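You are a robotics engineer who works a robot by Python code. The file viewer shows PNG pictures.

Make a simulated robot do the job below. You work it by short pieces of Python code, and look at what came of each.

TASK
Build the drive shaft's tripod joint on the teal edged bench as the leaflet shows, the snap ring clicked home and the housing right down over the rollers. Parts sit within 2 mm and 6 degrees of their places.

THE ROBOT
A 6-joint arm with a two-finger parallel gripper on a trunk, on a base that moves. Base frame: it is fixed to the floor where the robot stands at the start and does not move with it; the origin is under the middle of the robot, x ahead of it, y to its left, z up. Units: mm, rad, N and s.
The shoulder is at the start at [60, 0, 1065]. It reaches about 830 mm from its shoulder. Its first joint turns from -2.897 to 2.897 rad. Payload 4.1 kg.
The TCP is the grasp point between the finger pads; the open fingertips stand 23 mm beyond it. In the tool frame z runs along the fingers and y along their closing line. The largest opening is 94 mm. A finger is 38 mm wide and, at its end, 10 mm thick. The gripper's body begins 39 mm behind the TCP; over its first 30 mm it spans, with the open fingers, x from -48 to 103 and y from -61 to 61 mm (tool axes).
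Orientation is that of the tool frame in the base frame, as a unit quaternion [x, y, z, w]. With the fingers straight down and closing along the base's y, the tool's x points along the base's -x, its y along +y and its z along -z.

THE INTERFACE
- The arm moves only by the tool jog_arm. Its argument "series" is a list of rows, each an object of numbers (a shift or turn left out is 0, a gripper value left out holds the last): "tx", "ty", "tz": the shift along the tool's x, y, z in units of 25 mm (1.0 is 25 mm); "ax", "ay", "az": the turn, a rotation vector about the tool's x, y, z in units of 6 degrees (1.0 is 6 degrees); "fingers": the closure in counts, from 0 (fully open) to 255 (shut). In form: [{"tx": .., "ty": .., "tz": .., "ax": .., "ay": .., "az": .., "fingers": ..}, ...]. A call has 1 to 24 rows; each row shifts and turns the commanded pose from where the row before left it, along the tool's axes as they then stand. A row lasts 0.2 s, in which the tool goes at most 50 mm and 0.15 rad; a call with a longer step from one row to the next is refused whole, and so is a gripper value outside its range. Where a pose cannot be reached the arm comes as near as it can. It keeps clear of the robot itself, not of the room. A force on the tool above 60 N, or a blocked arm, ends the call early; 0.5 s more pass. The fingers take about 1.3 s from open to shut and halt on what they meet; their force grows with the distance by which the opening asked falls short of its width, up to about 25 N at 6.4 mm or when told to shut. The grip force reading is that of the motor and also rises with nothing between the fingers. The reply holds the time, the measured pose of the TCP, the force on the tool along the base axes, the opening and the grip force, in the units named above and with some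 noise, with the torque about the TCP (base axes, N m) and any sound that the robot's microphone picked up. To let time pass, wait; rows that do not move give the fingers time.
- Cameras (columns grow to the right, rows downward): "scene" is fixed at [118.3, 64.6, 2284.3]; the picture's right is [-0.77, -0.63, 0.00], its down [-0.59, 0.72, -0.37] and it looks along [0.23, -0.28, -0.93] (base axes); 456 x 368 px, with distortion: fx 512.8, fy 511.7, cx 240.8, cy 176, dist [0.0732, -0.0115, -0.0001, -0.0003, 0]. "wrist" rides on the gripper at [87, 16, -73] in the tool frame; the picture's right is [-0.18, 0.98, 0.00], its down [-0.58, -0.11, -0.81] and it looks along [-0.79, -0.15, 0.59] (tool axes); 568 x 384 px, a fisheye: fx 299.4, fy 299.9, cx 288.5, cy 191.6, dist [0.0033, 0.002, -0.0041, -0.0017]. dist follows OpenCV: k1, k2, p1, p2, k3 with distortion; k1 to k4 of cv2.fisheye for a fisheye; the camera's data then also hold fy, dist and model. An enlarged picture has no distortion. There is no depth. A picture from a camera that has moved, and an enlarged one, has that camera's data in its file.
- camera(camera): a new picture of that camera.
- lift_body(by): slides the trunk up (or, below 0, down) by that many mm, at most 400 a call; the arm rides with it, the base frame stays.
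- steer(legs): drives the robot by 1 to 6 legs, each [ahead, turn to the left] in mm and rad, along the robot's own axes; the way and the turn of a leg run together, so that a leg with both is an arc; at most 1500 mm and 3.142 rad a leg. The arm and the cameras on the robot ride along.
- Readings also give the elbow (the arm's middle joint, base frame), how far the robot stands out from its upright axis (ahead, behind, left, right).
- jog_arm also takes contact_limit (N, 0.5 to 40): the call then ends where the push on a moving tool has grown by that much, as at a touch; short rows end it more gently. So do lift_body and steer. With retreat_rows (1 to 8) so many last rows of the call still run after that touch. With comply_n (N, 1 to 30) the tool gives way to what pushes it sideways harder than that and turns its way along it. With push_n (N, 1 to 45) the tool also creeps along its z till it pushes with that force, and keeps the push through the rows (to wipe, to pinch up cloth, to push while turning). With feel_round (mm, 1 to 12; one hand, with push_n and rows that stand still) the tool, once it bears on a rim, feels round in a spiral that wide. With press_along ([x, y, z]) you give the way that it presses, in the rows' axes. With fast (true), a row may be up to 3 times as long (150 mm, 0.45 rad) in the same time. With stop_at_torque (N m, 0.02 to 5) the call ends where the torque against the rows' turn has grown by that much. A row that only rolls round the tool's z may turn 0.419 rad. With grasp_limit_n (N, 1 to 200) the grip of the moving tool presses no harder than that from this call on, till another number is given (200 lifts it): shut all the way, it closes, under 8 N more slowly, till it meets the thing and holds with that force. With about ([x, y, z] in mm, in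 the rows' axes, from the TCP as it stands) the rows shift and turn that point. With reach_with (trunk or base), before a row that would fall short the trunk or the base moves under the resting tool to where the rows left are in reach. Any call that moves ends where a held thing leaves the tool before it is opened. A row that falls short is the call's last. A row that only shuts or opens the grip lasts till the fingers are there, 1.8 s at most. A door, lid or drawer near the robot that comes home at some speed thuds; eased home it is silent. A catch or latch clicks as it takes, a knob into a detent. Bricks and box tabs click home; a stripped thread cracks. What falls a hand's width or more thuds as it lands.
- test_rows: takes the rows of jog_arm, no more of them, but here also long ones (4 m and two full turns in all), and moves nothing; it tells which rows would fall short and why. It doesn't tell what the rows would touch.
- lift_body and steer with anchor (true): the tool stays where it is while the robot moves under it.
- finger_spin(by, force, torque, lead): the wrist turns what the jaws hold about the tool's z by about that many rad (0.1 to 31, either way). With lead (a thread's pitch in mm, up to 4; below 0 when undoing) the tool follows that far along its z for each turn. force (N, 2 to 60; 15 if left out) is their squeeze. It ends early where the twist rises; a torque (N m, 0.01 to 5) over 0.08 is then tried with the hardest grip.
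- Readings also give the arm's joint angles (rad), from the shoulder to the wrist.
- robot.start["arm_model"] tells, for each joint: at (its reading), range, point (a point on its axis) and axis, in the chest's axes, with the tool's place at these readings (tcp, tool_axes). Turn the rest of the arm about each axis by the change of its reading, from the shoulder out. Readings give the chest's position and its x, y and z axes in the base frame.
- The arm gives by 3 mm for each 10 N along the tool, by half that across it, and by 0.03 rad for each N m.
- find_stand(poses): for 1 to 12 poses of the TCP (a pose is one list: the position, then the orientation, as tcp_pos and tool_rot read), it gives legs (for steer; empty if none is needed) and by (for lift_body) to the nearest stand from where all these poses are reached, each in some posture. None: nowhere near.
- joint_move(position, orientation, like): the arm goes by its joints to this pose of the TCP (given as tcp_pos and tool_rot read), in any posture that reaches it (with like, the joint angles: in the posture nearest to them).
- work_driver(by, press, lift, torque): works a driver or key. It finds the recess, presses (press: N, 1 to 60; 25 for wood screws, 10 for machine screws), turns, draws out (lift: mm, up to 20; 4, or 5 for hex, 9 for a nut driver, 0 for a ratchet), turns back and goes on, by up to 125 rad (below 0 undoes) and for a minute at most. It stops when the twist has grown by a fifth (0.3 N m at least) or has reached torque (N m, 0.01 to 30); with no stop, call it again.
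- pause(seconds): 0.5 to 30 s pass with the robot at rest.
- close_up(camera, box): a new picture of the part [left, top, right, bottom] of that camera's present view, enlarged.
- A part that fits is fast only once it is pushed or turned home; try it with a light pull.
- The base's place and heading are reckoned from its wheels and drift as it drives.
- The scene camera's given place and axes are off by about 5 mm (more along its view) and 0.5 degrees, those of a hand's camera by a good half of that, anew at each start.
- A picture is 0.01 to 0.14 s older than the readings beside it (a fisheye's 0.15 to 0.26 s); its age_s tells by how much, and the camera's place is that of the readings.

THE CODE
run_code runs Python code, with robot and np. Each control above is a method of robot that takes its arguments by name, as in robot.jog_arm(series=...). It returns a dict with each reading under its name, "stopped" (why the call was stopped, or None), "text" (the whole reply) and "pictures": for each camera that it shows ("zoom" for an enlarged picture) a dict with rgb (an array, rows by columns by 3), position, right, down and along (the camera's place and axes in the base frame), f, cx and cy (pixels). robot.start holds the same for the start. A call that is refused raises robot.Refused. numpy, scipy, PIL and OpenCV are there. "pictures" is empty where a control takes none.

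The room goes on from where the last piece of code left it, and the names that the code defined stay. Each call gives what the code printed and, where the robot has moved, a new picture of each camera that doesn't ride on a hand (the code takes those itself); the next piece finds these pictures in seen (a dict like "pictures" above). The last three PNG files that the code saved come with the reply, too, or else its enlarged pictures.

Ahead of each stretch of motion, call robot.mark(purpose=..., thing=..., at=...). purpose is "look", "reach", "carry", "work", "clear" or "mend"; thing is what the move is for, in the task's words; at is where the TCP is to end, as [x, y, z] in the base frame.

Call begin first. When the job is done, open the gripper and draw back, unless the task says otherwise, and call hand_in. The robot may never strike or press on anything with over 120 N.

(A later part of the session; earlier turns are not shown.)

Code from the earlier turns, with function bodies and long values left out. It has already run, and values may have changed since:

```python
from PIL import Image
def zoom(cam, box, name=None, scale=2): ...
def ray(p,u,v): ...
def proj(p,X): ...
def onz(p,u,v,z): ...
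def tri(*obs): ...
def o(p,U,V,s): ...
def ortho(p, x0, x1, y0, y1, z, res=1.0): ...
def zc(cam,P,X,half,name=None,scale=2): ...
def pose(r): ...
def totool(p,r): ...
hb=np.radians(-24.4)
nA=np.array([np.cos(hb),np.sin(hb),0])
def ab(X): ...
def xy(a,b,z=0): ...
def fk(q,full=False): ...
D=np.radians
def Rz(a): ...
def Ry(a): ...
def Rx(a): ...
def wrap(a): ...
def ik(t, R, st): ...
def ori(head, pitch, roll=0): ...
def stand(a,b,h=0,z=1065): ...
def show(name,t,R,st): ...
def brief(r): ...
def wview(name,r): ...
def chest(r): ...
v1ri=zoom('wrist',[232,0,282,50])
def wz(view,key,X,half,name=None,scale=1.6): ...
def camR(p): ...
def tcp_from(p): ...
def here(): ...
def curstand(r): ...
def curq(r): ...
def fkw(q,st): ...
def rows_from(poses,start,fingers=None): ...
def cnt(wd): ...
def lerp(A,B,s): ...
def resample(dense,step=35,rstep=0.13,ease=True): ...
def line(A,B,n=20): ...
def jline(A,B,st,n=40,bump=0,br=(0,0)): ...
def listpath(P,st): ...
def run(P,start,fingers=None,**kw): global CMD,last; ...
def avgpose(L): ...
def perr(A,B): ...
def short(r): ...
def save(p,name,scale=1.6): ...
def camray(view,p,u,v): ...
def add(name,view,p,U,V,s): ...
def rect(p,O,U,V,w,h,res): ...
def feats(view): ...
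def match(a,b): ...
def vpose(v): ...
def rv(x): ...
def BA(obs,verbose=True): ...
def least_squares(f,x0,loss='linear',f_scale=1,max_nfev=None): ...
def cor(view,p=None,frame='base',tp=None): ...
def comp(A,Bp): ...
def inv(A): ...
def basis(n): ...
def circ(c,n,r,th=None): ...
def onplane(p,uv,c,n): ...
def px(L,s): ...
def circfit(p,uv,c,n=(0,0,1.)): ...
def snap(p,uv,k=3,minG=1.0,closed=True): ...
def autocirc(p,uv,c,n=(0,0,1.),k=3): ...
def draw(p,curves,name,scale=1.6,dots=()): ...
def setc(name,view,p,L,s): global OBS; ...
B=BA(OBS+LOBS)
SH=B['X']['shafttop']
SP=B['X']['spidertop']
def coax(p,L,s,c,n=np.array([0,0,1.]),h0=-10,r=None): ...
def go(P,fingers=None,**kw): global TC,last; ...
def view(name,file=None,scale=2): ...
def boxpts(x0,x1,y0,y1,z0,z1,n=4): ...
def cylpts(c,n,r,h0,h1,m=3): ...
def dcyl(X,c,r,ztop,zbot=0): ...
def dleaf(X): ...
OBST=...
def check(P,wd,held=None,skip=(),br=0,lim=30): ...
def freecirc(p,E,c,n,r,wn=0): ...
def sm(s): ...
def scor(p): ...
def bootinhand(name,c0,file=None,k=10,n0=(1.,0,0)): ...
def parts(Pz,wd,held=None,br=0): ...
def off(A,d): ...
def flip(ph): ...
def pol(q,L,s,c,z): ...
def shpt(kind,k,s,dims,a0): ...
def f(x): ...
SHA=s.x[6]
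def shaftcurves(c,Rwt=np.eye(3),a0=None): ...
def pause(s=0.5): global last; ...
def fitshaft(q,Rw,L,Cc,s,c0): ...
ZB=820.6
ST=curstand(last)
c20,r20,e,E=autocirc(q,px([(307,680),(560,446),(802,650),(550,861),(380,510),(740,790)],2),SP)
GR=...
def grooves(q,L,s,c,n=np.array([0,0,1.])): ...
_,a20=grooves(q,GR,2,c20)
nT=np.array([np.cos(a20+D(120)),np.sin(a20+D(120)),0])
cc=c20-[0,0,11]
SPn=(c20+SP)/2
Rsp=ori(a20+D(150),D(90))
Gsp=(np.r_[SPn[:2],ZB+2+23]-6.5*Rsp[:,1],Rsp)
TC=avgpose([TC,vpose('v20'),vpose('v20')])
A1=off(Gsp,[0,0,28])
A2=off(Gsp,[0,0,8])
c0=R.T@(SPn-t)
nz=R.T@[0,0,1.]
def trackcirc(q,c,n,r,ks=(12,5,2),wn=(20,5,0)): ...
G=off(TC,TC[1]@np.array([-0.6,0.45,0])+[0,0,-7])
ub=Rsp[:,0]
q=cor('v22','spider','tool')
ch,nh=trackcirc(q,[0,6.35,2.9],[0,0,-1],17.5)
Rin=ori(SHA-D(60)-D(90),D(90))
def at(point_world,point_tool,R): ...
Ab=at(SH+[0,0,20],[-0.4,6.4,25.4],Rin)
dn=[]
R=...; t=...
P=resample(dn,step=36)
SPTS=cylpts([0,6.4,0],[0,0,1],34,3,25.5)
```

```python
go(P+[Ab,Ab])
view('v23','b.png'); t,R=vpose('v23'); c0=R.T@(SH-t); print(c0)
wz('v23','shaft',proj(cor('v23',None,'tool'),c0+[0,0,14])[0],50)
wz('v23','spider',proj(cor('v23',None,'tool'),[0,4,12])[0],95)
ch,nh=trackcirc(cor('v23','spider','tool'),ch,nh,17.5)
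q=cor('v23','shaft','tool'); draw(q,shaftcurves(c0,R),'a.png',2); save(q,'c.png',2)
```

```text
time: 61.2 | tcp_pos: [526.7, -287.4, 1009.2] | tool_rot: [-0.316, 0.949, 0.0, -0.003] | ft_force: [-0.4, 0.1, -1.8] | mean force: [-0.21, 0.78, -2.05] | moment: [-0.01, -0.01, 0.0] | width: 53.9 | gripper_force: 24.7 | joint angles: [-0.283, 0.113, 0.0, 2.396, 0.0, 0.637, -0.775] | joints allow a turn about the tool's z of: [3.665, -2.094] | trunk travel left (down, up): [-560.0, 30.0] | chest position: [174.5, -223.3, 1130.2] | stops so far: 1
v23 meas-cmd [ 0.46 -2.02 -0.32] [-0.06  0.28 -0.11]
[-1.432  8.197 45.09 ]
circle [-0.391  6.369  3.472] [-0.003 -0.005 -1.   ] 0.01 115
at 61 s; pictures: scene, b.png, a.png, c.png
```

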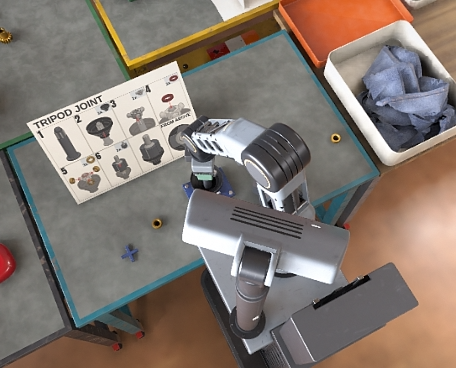

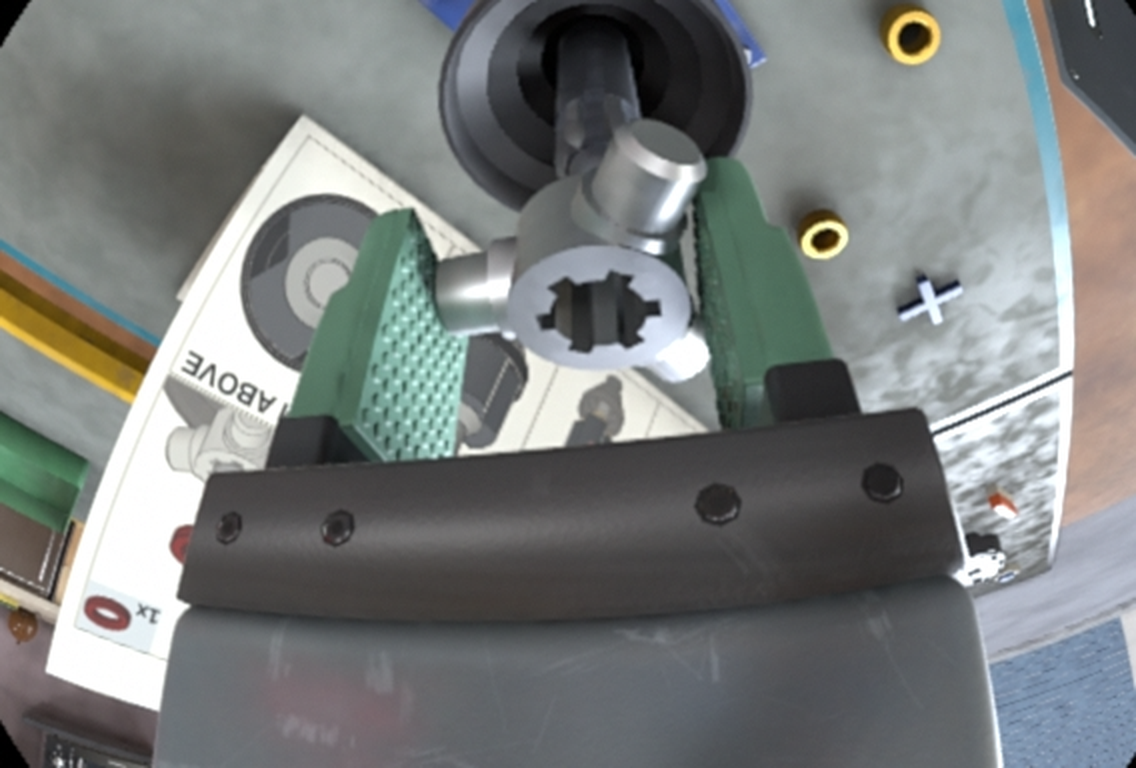

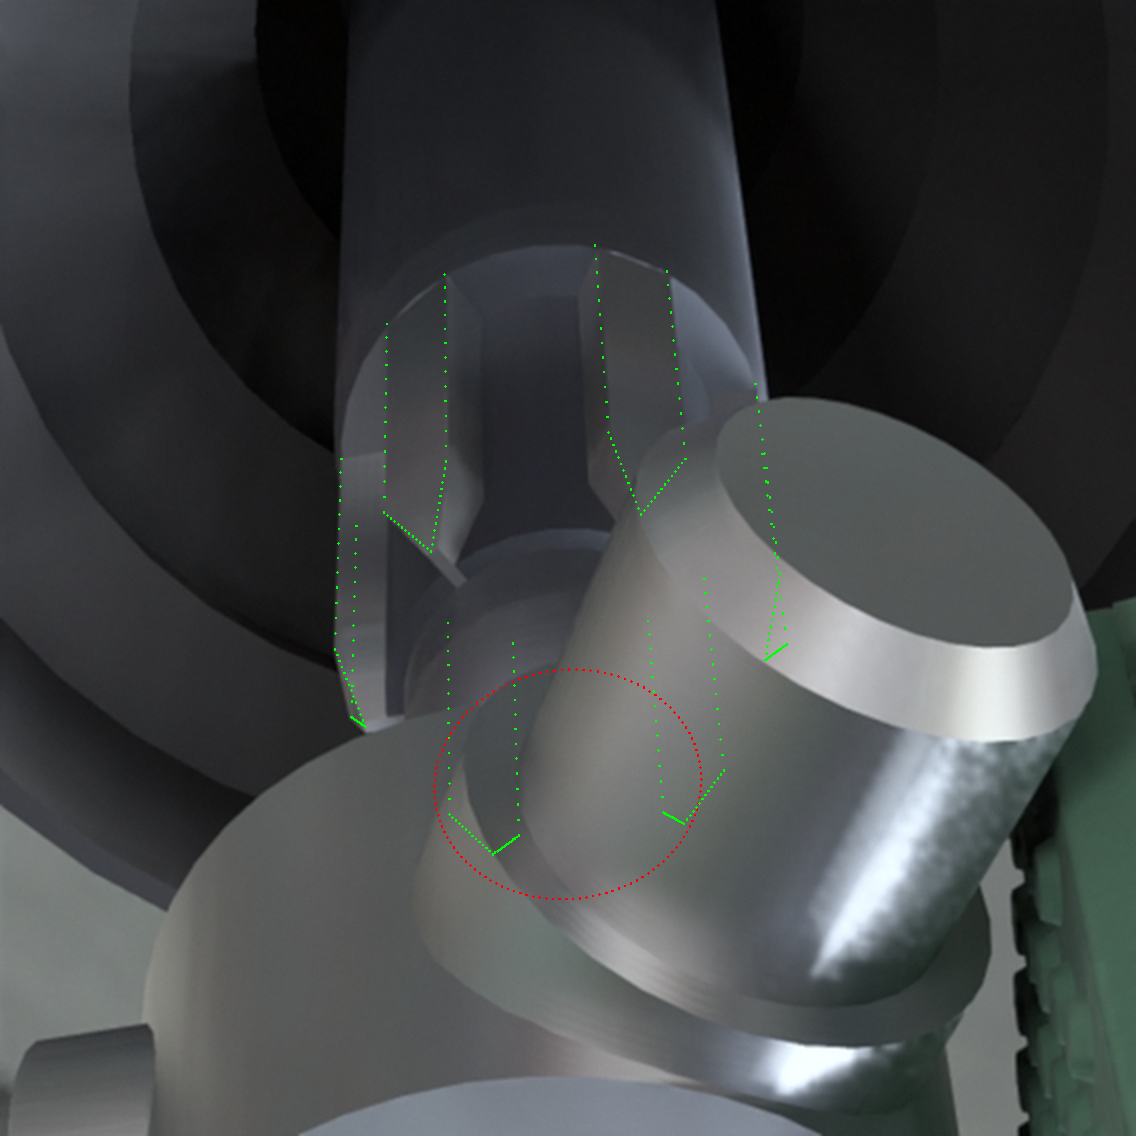

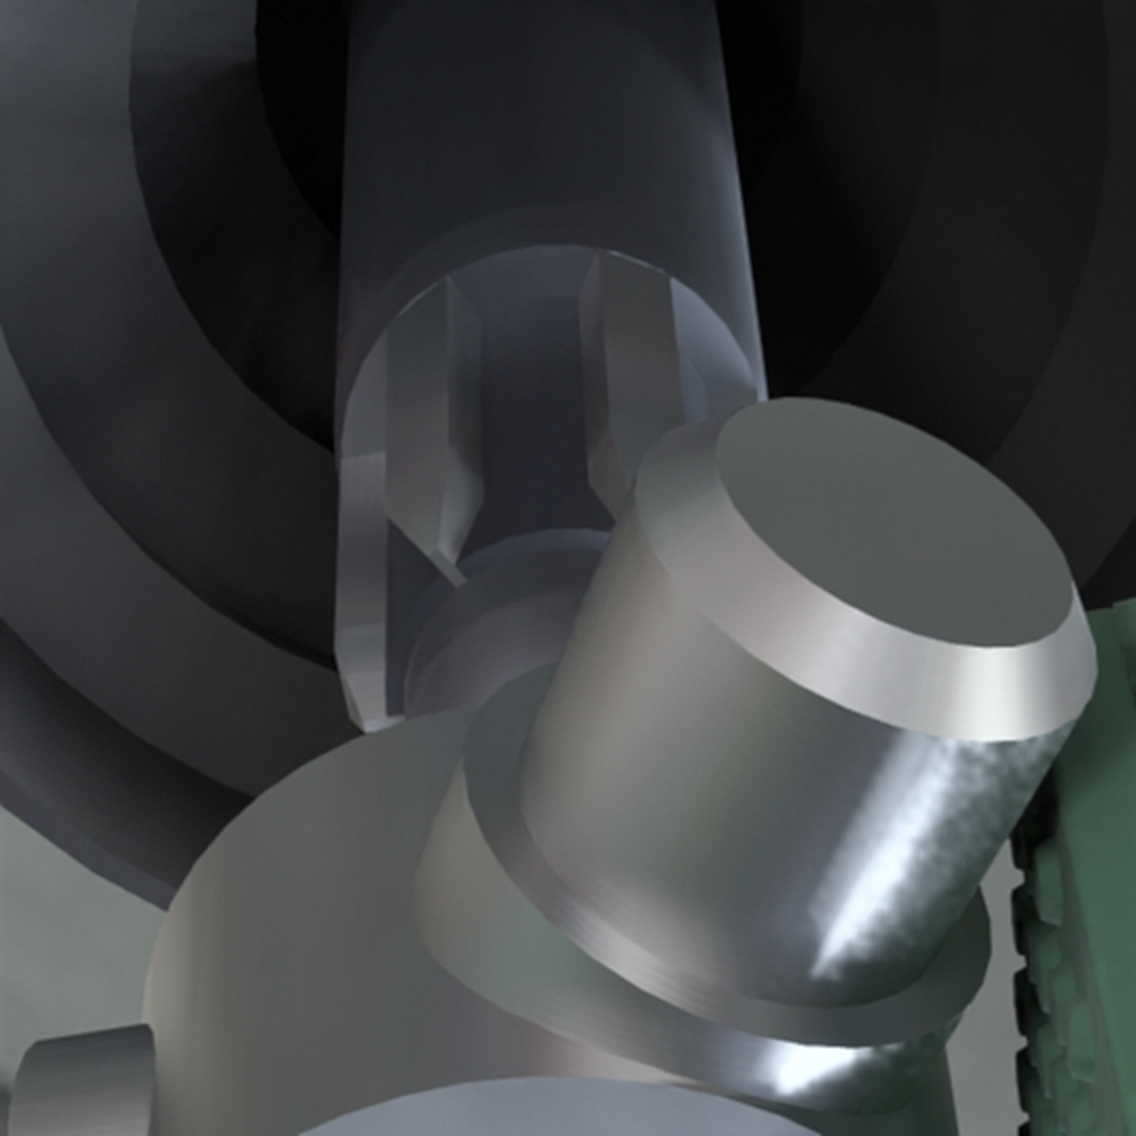

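```python
cs=c0+[-0.1,0.1,0]
d=R@(cs-(ch-22*nh)); print(d)
piv=TC[0]+TC[1]@ch; Q=Rz(D(-0.55))
T1=(piv+Q@(TC[0]-piv)+[d[0],d[1],0],Q@TC[1])
P=[off(T1,[0,0,-z]) for z in (5,10,15,20,25,29,33,37,41,45,48,50,51.5,53)]
go(P,contact_limit=8)
view('v24'); wz('v24','spider',proj(cor('v24',None,'tool'),[0,4,14])[0],95)
q=cor('v24','spider','tool'); ch2,nh2=trackcirc(q,ch,nh,17.5)
draw(q,[circ(ch2,nh2,17.5),circ(ch2+8*nh2,nh2,6.48)],'a.png',2)
```

```text
[ -0.225   2.148 -19.619]
time: 63.3 | tcp_pos: [525.6, -283.9, 981.2] | tool_rot: [-0.312, 0.95, 0.001, -0.003] | ft_force: [0.3, 0.0, -1.8] | moment: [0.02, -0.01, 0.0] | width: 53.9 | gripper_force: 25.2 | joint angles: [-0.295, 0.192, 0.0, 2.414, -0.002, 0.541, -0.754] | joints allow a turn about the tool's z of: [3.665, -2.269] | trunk travel left (down, up): [-560.0, 30.0] | chest position: [174.5, -223.3, 1130.1] | stops so far: 1 | stopped in row 8: the force on the tool changed by as much as was asked; the commanded pose now lies on the row's line, as far along as the tool got
v24 meas-cmd [0. 0. 0.] [0. 0. 0.]
circle [-0.402  6.385  3.485] [-0.002 -0.004 -1.   ] 0.009 117
at 63 s; pictures: scene, a.png
```

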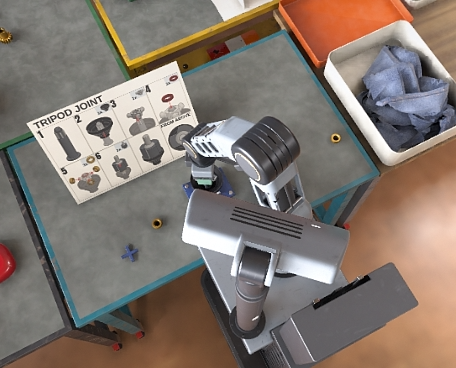

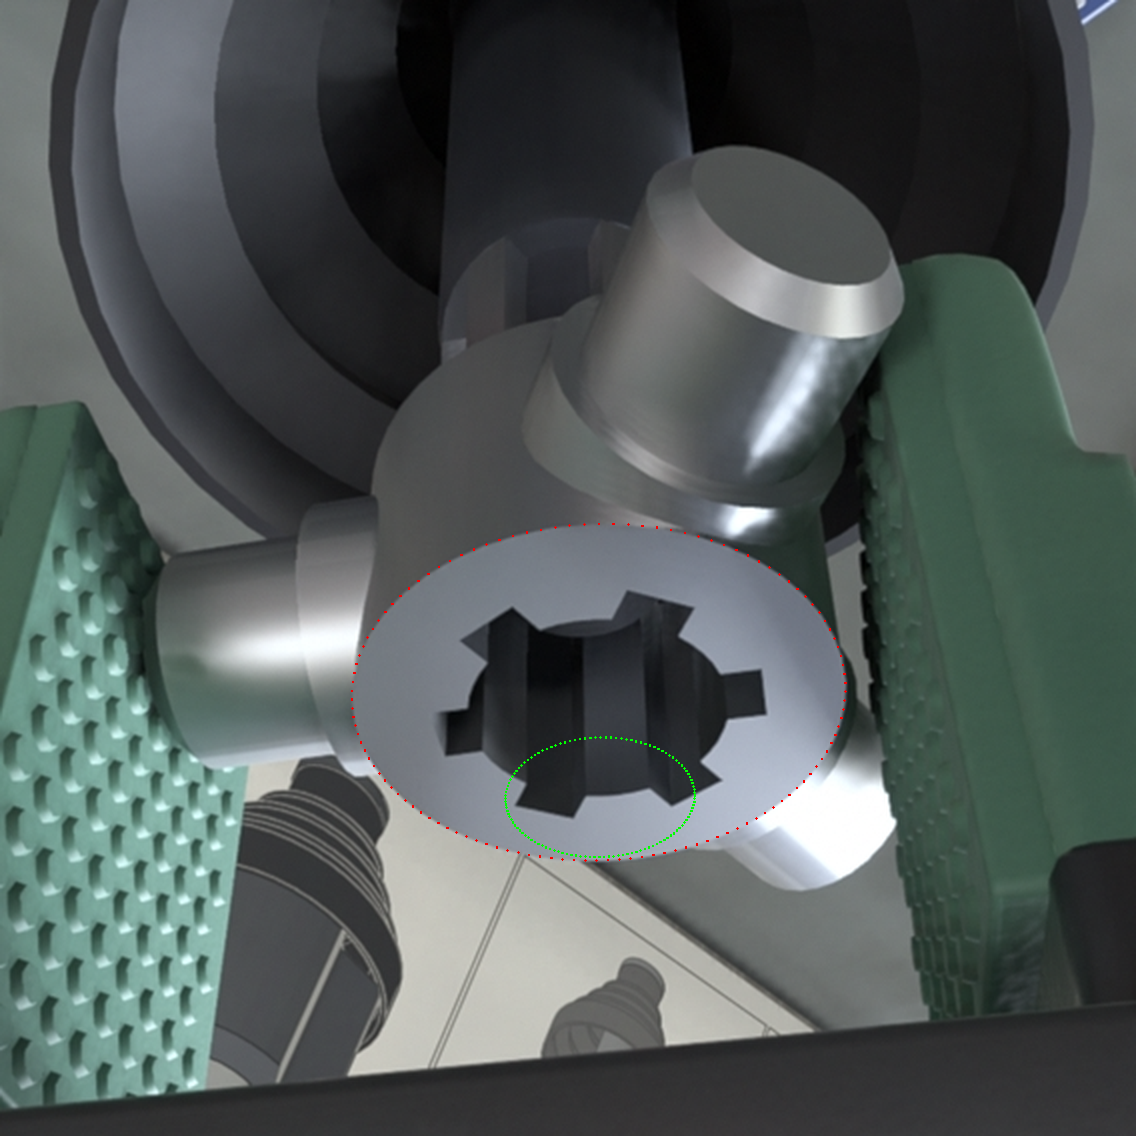

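```python
t,R=vpose('v24'); c0=R.T@(SH-t); print(c0, vpose('v24')[0]-vpose('v23')[0])
wz('v24','shaft',proj(cor('v24',None,'tool'),[6,3,46])[0],36)
q=cor('v24','shaft','tool'); draw(q,shaftcurves(ch-14*nh,R),'a.png',2)
q2=dict(q); q2['rgb']=np.clip(q['rgb'].astype(float)*1.7,0,255); save(q2,'b.png',2)
```

```text
[ 0.284  4.996 17.412] [ -0.72    3.514 -27.682]
at 63 s; pictures: a.png, b.png
```

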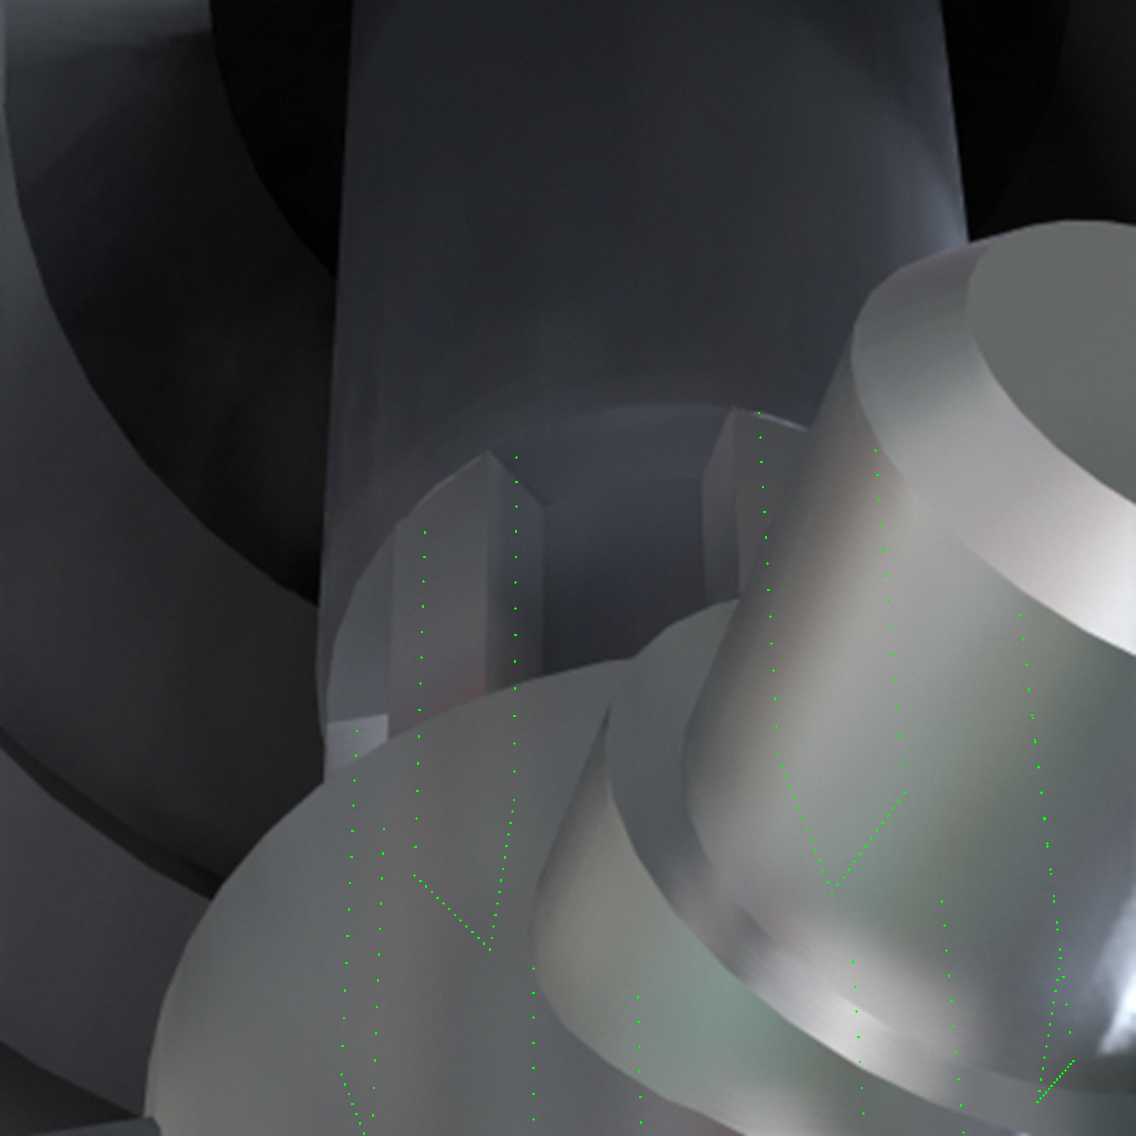

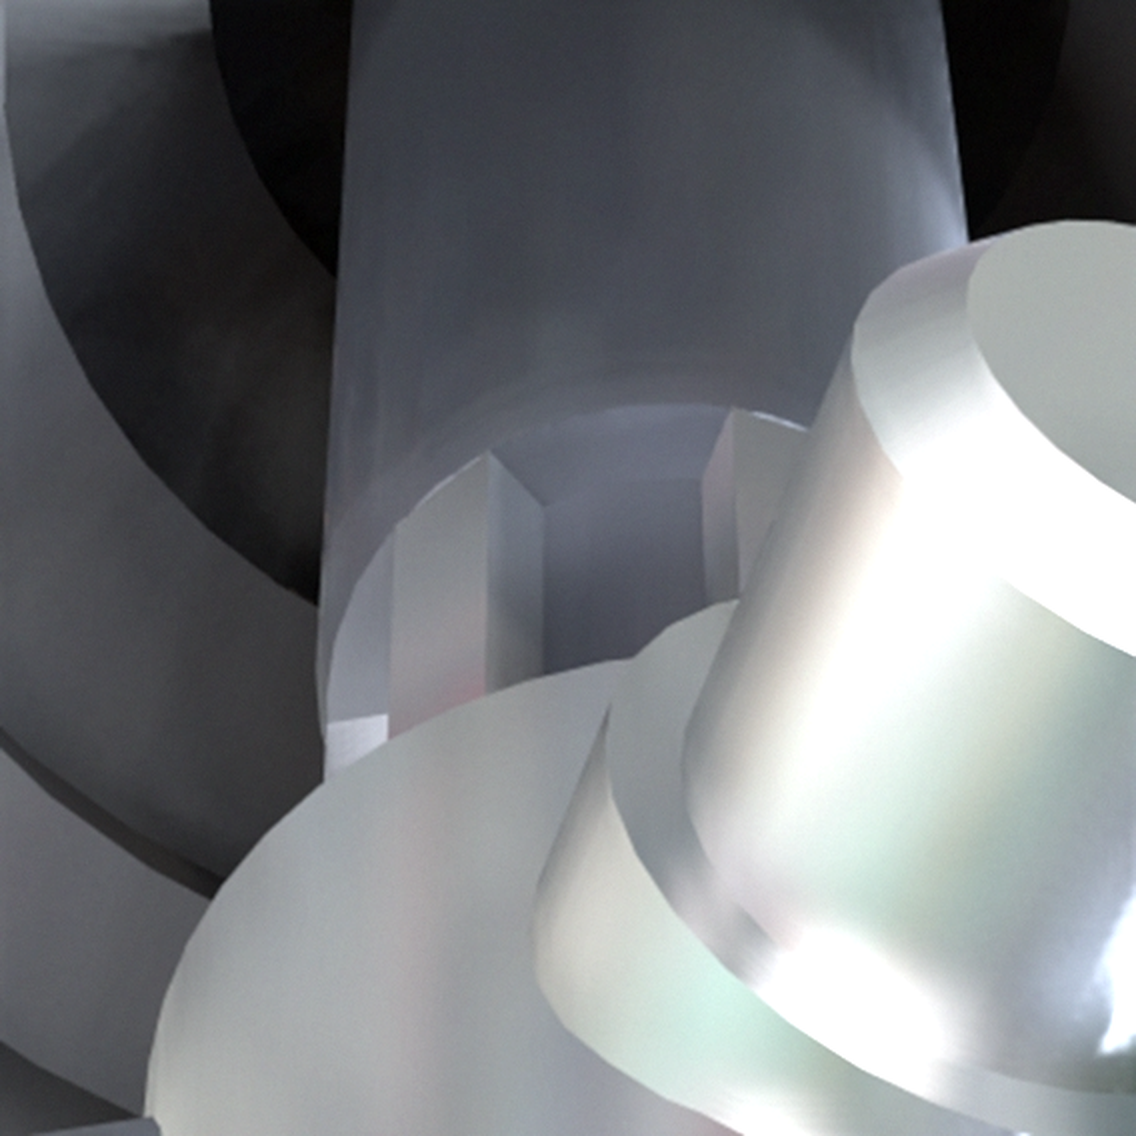

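```python
d=TC[1]@np.array([0.3,-1.1,0])
P=[off(TC,d+[0,0,-z]) for z in (-0.3,-0.3,1.5,4,8,12,16,19,21,22.5,24,25)]
go(P,contact_limit=8)
view('v25'); wz('v25','spider',proj(cor('v25',None,'tool'),[0,4,14])[0],95)
q=cor('v25','spider','tool'); ch2,nh2=trackcirc(q,ch,nh,17.5)
draw(q,[circ(ch2,nh2,17.5),circ(ch2+8*nh2,nh2,6.48)],'a.png',2)
```

```text
time: 64.9 | tcp_pos: [525.5, -284.8, 980.6] | tool_rot: [-0.312, 0.95, 0.001, -0.002] | ft_force: [0.1, 0.0, -1.9] | moment: [-0.03, -0.03, 0.0] | width: 53.9 | gripper_force: 23.9 | joint angles: [-0.291, 0.194, 0.0, 2.412, -0.002, 0.541, -0.756] | joints allow a turn about the tool's z of: [3.665, -2.269] | trunk travel left (down, up): [-560.0, 30.0] | chest position: [174.5, -223.3, 1130.1] | stops so far: 1 | stopped in row 5: the force on the tool changed by as much as was asked; the commanded pose now lies on the row's line, as far along as the tool got
v25 meas-cmd [0. 0. 0.] [0. 0. 0.]
circle [-0.404  6.387  3.482] [-0.002 -0.004 -1.   ] 0.029 116
at 65 s; pictures: scene, a.png
```

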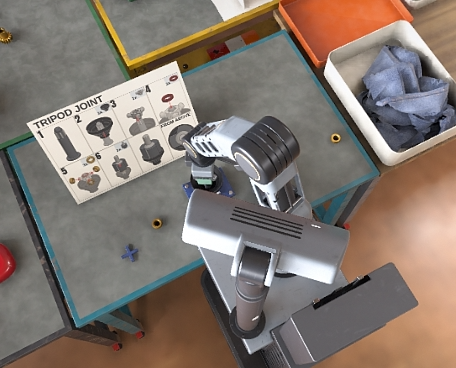

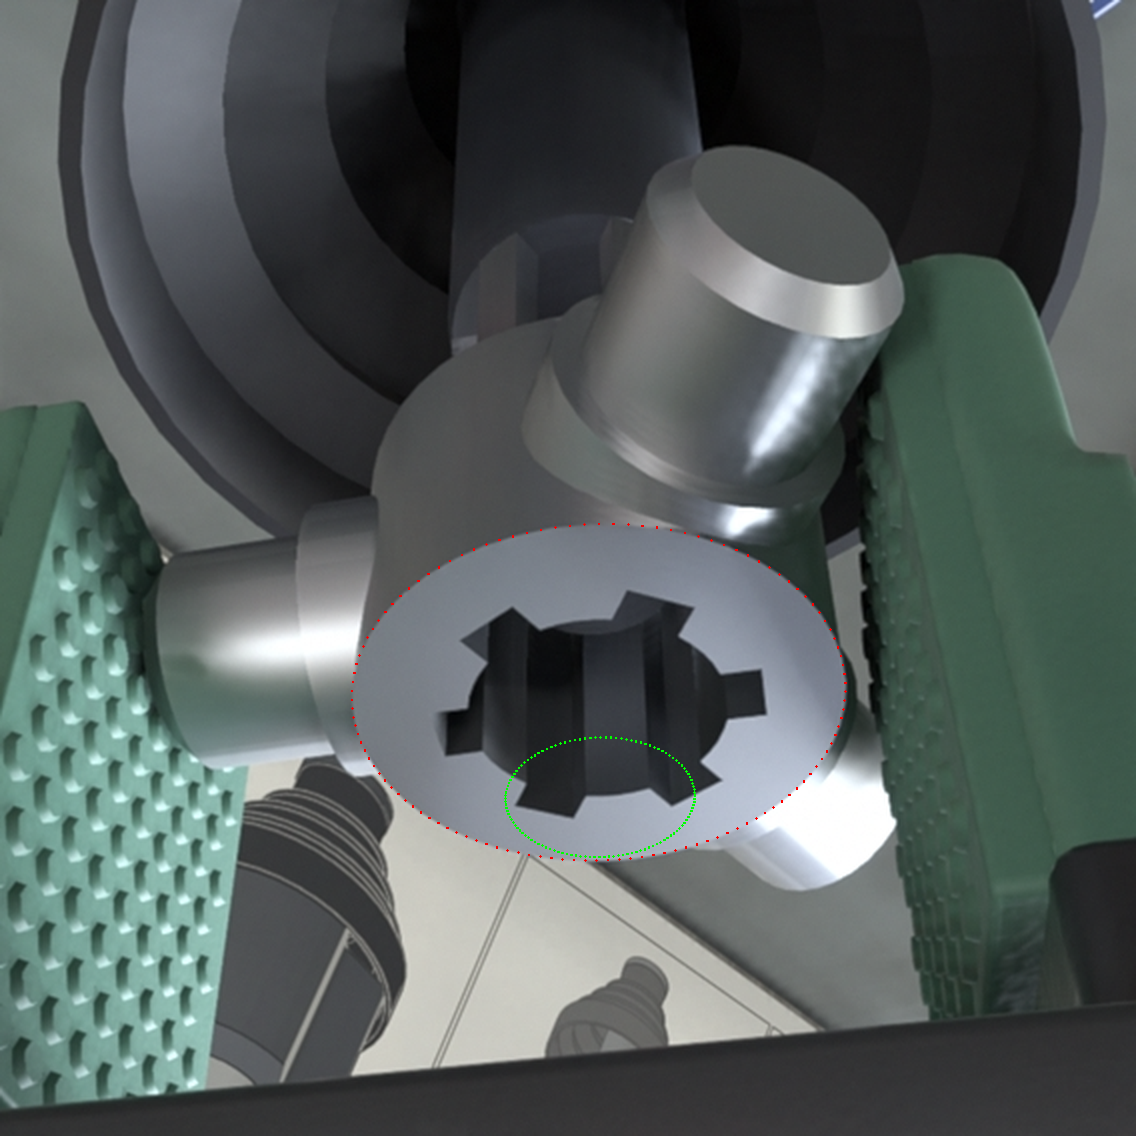

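```python
t,R=vpose('v25'); c0=R.T@(SH-t); print(c0)
wz('v25','shaft',proj(cor('v25',None,'tool'),[6,3,46])[0],36)
q=cor('v25','shaft','tool'); q['rgb']=np.clip(q['rgb'].astype(float)*1.7,0,255); draw(q,shaftcurves(ch-14*nh,R),'a.png',2)
wz('v25','rim',(295,90),95)
q=cor('v25','rim','tool'); nz=R.T@[0,0,1.]; cr_,nr_=trackcirc(q,ch-14*nh-43.4*nz,nz,46.4); draw(q,[circ(cr_,nr_,46.4)],'b.png')
```

```text
[-0.587  5.652 17.181]
circle [-0.217  5.615 62.053] [ 0.011  0.046 -0.999] 0.059 67
at 65 s; pictures: a.png, b.png
```

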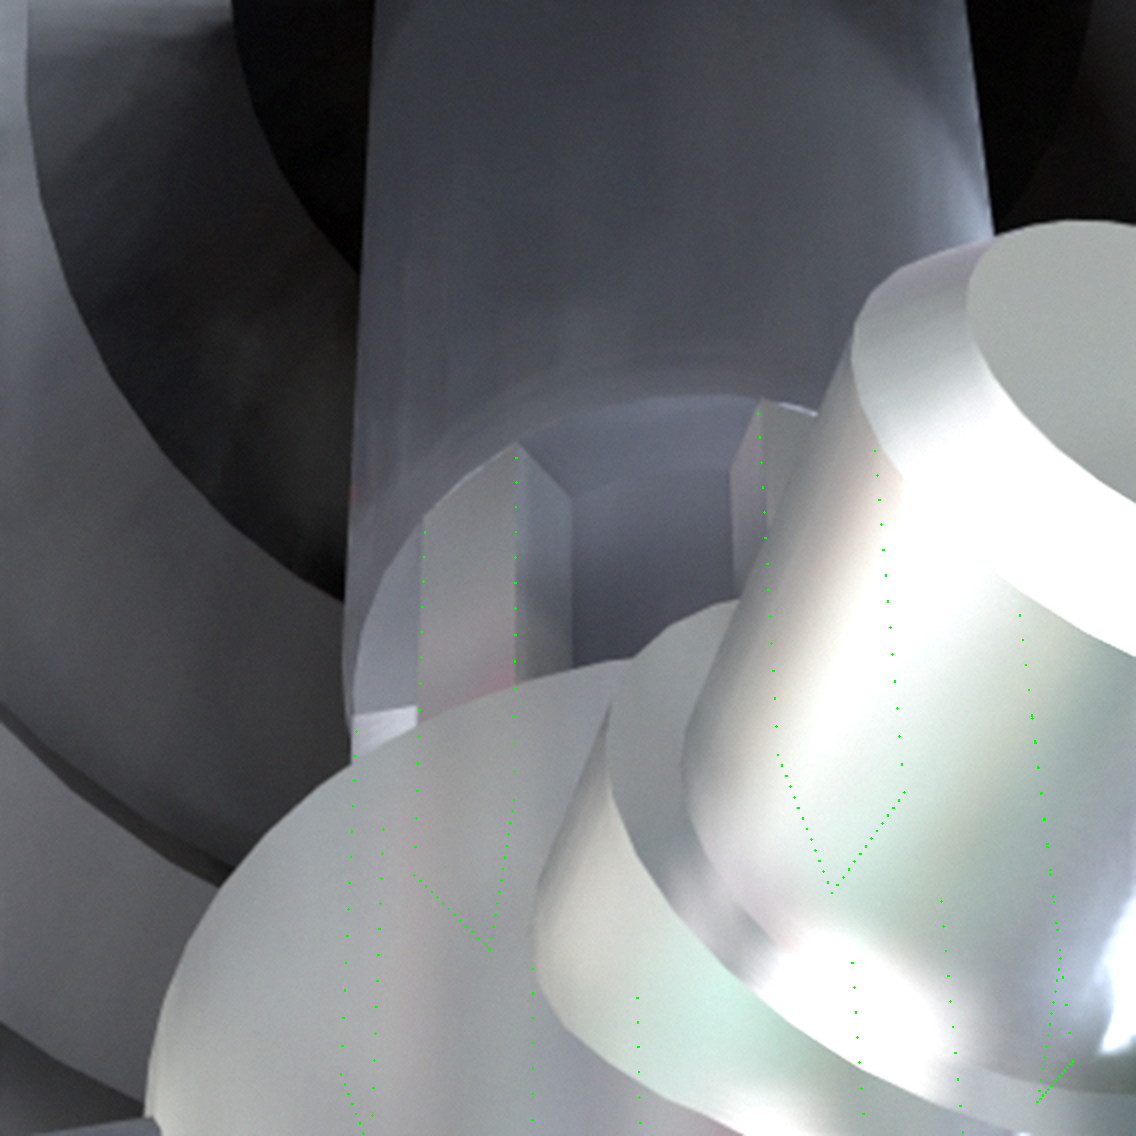

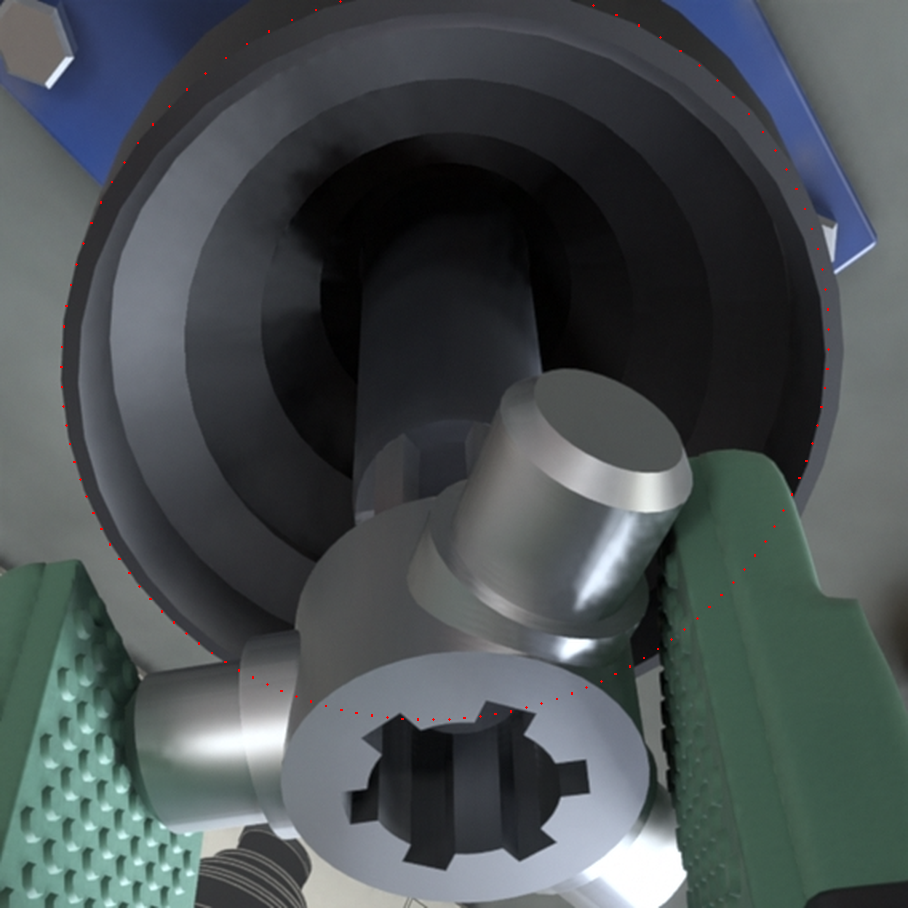

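```python
robot.mark(purpose='work',thing='spider',at=(TC[0]-[0,0,22]).round(0).tolist())
go([TC]*3,push_n=10,feel_round=1.5)
view('v26'); wz('v26','spider',proj(cor('v26',None,'tool'),[0,4,14])[0],95)
q=cor('v26','spider','tool'); ch2,nh2=trackcirc(q,ch,nh,17.5)
draw(q,[circ(ch2,nh2,17.5),circ(ch2+8*nh2,nh2,6.48)],'a.png',2)
```

```text
time: 69.3 | tcp_pos: [525.9, -283.7, 958.9] | tool_rot: [-0.317, 0.948, -0.001, 0.0] | ft_force: [0.7, 0.3, -2.5] | mean force: [-0.74, -1.03, 2.66] | moment: [-0.01, -0.05, 0.01] | width: 53.9 | gripper_force: 25.0 | joint angles: [-0.293, 0.26, 0.0, 2.421, -0.009, 0.461, -0.759] | joints allow a turn about the tool's z of: [3.665, -2.269] | the tool went since the first touch: [-0.5, 0.0, -21.7] | trunk travel left (down, up): [-560.0, 30.0] | chest position: [174.4, -223.2, 1130.0] | stops so far: 1 | stopped in row 3: it sank and bears again, or is held from two sides; the commanded pose is now the measured one
v26 meas-cmd [0. 0. 0.] [0. 0. 0.]
circle [-0.395  6.393  3.451] [ 0.    -0.003 -1.   ] 0.031 116
at 69 s; pictures: scene, a.png
```

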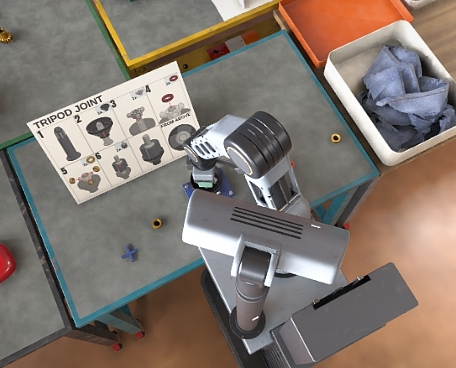

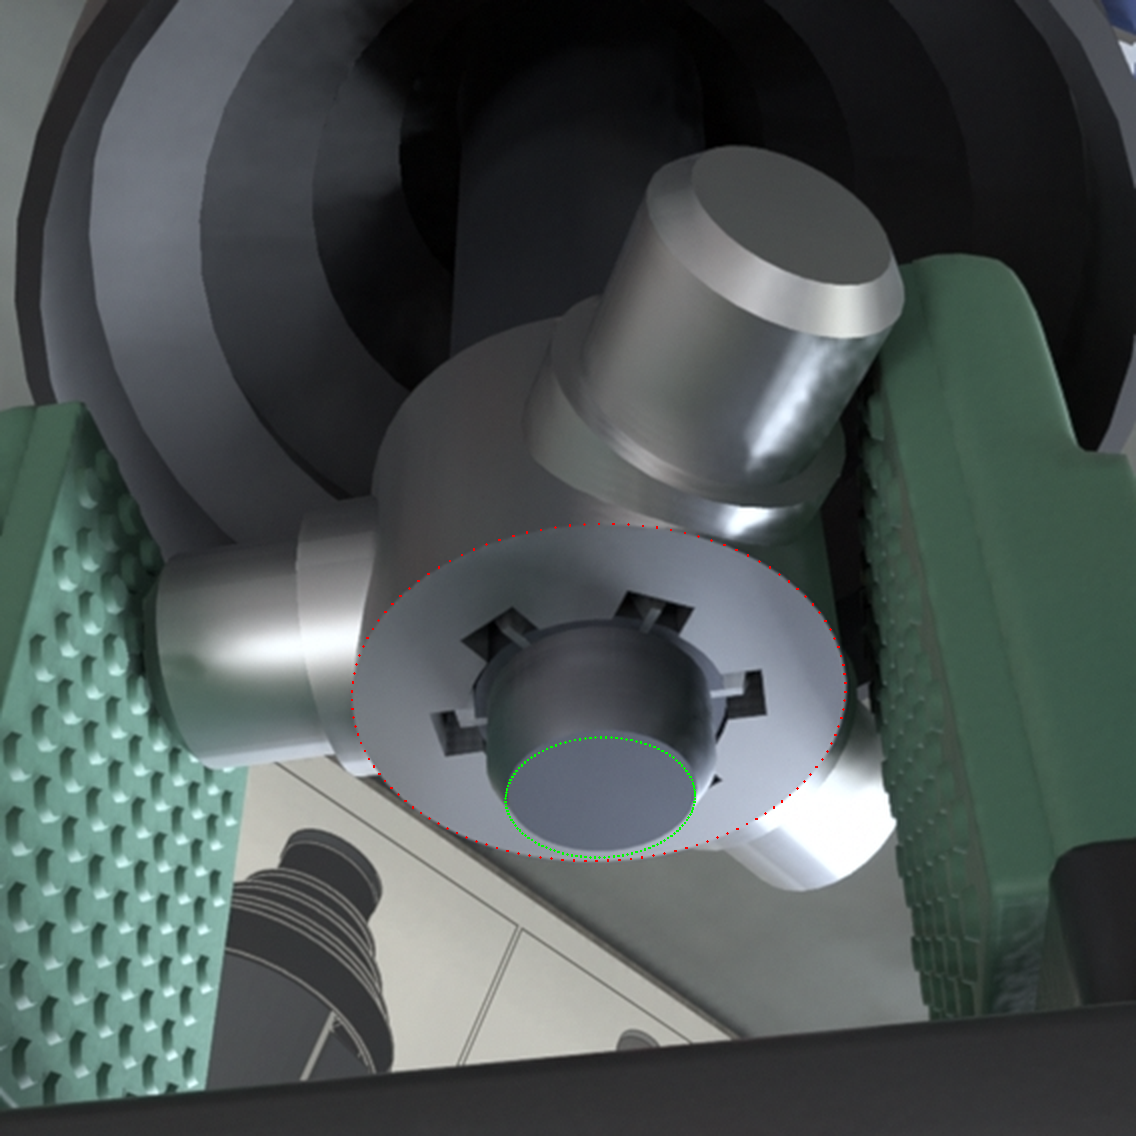

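```python
RG=B['X']['ring']
q=cor('v1',v1ri); cr,rr,e,E=autocirc(q,proj(q,circ(RG,(0,0,1),14)),RG,k=8); print(cr,2*rr,e)
draw(q,[circ(cr,(0,0,1),rr),circ(cr-[0,0,4.5],(0,0,1),rr),circ(cr,(0,0,1),8.5)],'a.png',2)
q=cor('v3','ring'); cr,rr,e,E=autocirc(q,px([(378,515),(410,483),(500,530),(556,620),(525,649),(430,603)],1.6),RG); print(cr,2*rr,e)
draw(q,[circ(cr,(0,0,1),rr),circ(cr-[0,0,4.5],(0,0,1),rr),circ(cr,(0,0,1),8.5)],'b.png',5); Image.open('b.png').crop((1050,1380,1900,2130)).save('b.png')
def dplat(X):
    Y=(X-[ST[0],ST[1],ST[3]])@Rz(ST[2]); d=np.c_[Y[:,0]-184,-100-Y[:,1],Y[:,1]-200,Y[:,2]+160,-240-Y[:,2]]
    return np.where((d>0).any(1),np.linalg.norm(np.maximum(d,0),axis=1),d.max(1))
OBST['platform']=dplat; OBST['spider']=lambda X:dcyl(X,SH,34.5,956,934)
Rrg=ori(hb+D(-130),D(90))
Grg=(np.r_[RG[:2],ZB+23.3],Rrg)
def bez(pts,n=50):
    pts=np.array(pts,float); out=[]
    for s in np.linspace(0,1,n):
        p=pts.copy()
        while len(p)>1: p=p[:-1]*(1-s)+p[1:]*s
        out.append(p[0])
    return out
def arc(A,Bp,ctrl,r0=0.1,r1=0.9,n=60):
    T=bez([A[0]]+list(ctrl)+[Bp[0]],n)
    return [(t,lerp(A,Bp,sm((s-r0)/(r1-r0)))[1]) for t,s in zip(T,np.linspace(0,1,n))]
U=off(TC,[0,0,28]); Pre=off(Grg,[0,0,16])
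dn=line(TC,U,5)+arc(U,Pre,[U[0]+[0,0,45],np.r_[RG[:2],1040],np.r_[RG[:2],960]])
P=resample(dn,step=32); check(P,70,lim=45); listpath(P[-1:],ST)
```

```text
[ 385.409 -499.165  826.377] 28.90187005973712 0.04380003455602299
[ 385.09  -499.642  826.377] 28.39923103446438 0.07895741084079066
rows 14 joint margin 3.8 {('finger', 'bench'): (16.3, 13), ('finger', 'housing'): (18.2, 11), ('finger', 'shaft'): (18.5, 0), ('finger', 'boot'): (30.7, 0), ('finger', 'spider'): (-4.0, 0), ('body', 'housing'): (13.9, 13)}
tcp [ 557. -296.  860.] wr [ 557. -296. 1037.] cam [ 482. -357.  938.] ([35, 35, 136, 0, 9, -84], 11)
at 69 s; pictures: a.png, b.png
```

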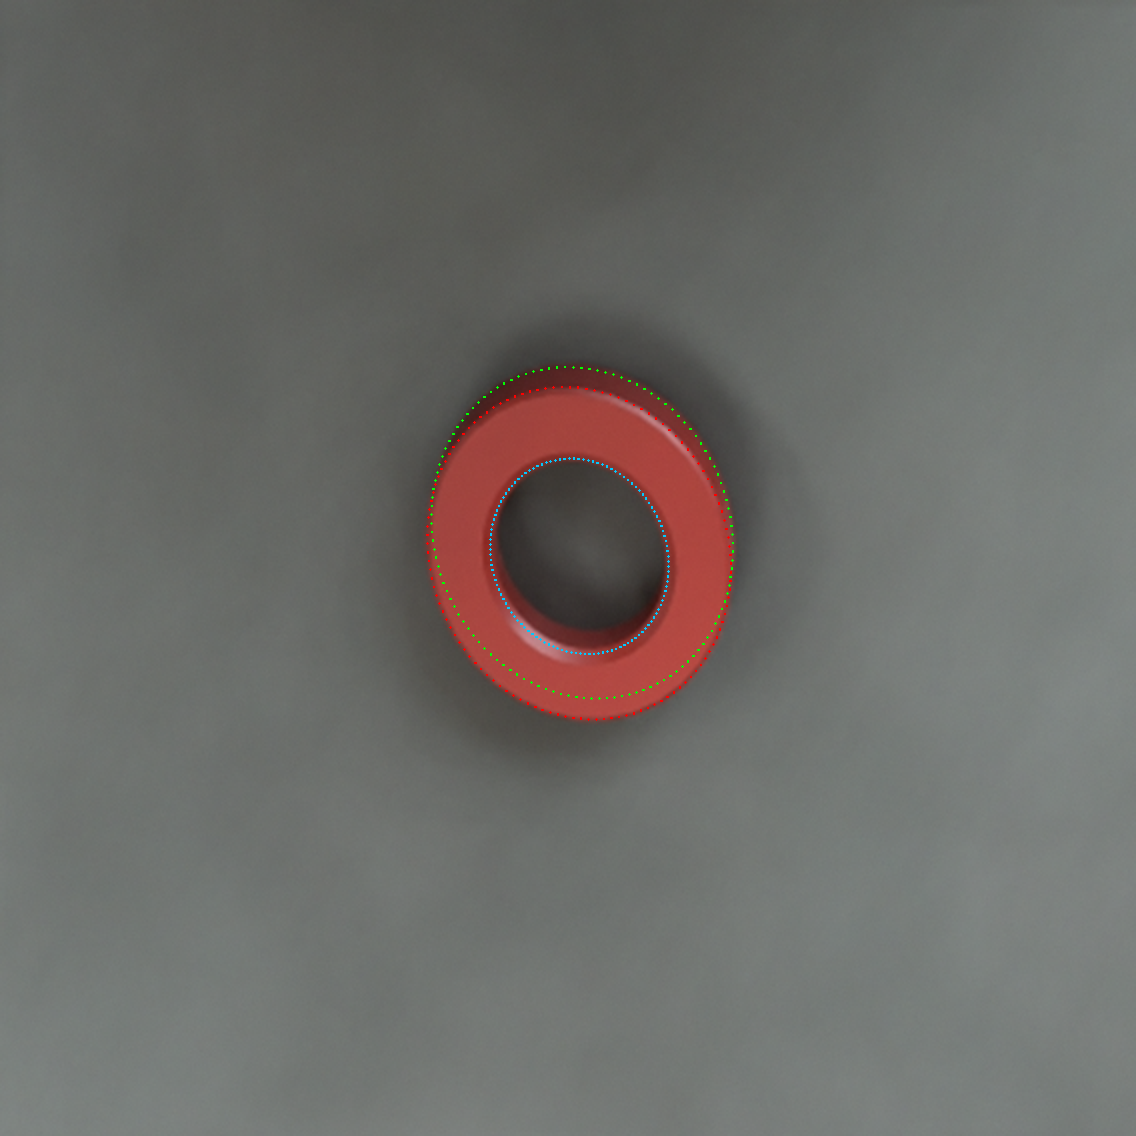

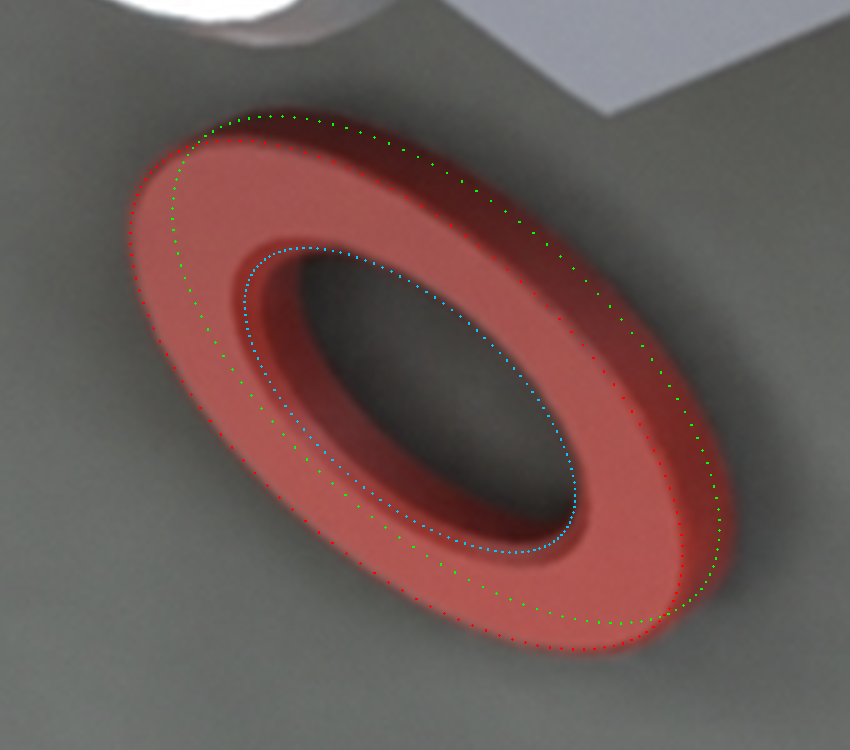

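```python
_p2=parts
def parts(Pz,wd,held=None,br=0):
    out=_p2(Pz,wd,held,br); t,R=Pz
    out['body']=np.vstack([boxpts(-26,26,-61,61,-88,-39,5),boxpts(-48,-26,-18,18,-72,-39,3),cylpts([0,0,0],[0,0,1],38,-150,-88)])@R.T+t
    return out
Rrg=ori(hb+D(-85),D(90))
Grg=(np.r_[RG[:2],ZB+23.3],Rrg)
U=off(TC,[0,0,28]); Pre=off(Grg,[0,0,14])
dn=line(TC,U,5)+arc(U,Pre,[U[0]+[0,0,45]+25*nA,np.r_[RG[:2],1040]+55*nA,np.r_[RG[:2],950]+10*nA])
P=resample(dn,step=32); check(P[2:]+[Grg],60,lim=45); listpath([Grg],ST)
print(robot.test_rows(series=rows_from(P+[Grg],TC))['text'])
robot.mark(purpose='clear',thing='spider',at=U[0].round(0).tolist())
go([TC]+P[:2],fingers=cnt(70))
robot.mark(purpose='reach',thing='snap ring',at=Grg[0].round(0).tolist())
go(P[2:]+[Pre,Pre],fingers=cnt(44))
view('v27','b.png'); t,R=vpose('v27'); c0=R.T@(np.r_[RG[:2],ZB+5]-t); nz=R.T@[0,0,1.]; print(c0,nz)
wz('v27','ring',proj(cor('v27',None,'tool'),c0)[0],55)
q=cor('v27','ring','tool'); draw(q,[circ(c0,nz,14.2),circ(c0,nz,9.2)],'a.png',2)
```

```text
rows 13 joint margin 9.2 {('finger', 'bench'): (0.3, 12), ('finger', 'housing'): (42.3, 9), ('finger', 'shaft'): (24.0, 0), ('finger', 'spider'): (31.8, 0), ('body', 'housing'): (17.1, 12)}
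tcp [ 557. -296.  844.] wr [ 557. -296. 1021.] cam [ 547. -392.  922.] ([35, 38, 135, 0, 6, -129], 12)
every row is in reach
time: 70.8 | tcp_pos: [529.8, -295.3, 999.3] | tool_rot: [-0.317, 0.948, -0.001, 0.0] | ft_force: [0.8, 0.2, 0.1] | moment: [0.01, -0.02, 0.0] | width: 70.0 | gripper_force: 0.0 | joint angles: [-0.258, 0.147, 0.0, 2.391, -0.005, 0.602, -0.798] | joints allow a turn about the tool's z of: [3.665, -2.094] | trunk travel left (down, up): [-560.0, 30.0] | chest position: [174.5, -223.2, 1130.2] | stops so far: 1
time: 73.8 | tcp_pos: [386.1, -499.1, 858.0] | tool_rot: [-0.578, 0.816, 0.0, -0.001] | ft_force: [0.4, -0.5, -0.2] | mean force: [0.21, -0.08, -0.07] | moment: [-0.04, -0.02, 0.01] | width: 43.7 | gripper_force: 0.0 | joint angles: [0.6, 0.618, 0.0, 2.379, -0.03, 0.145, -2.217] | joints allow a turn about the tool's z of: [5.236, -0.698] | trunk travel left (down, up): [-560.0, 30.0] | chest position: [174.3, -223.3, 1130.2] | stops so far: 1
v27 meas-cmd [ 1.51 -0.05  0.23] [-0.13  0.17  0.01]
[ 0.355  1.375 32.531] [ 0.003  0.002 -1.   ]
at 74 s; pictures: scene, b.png, a.png
```

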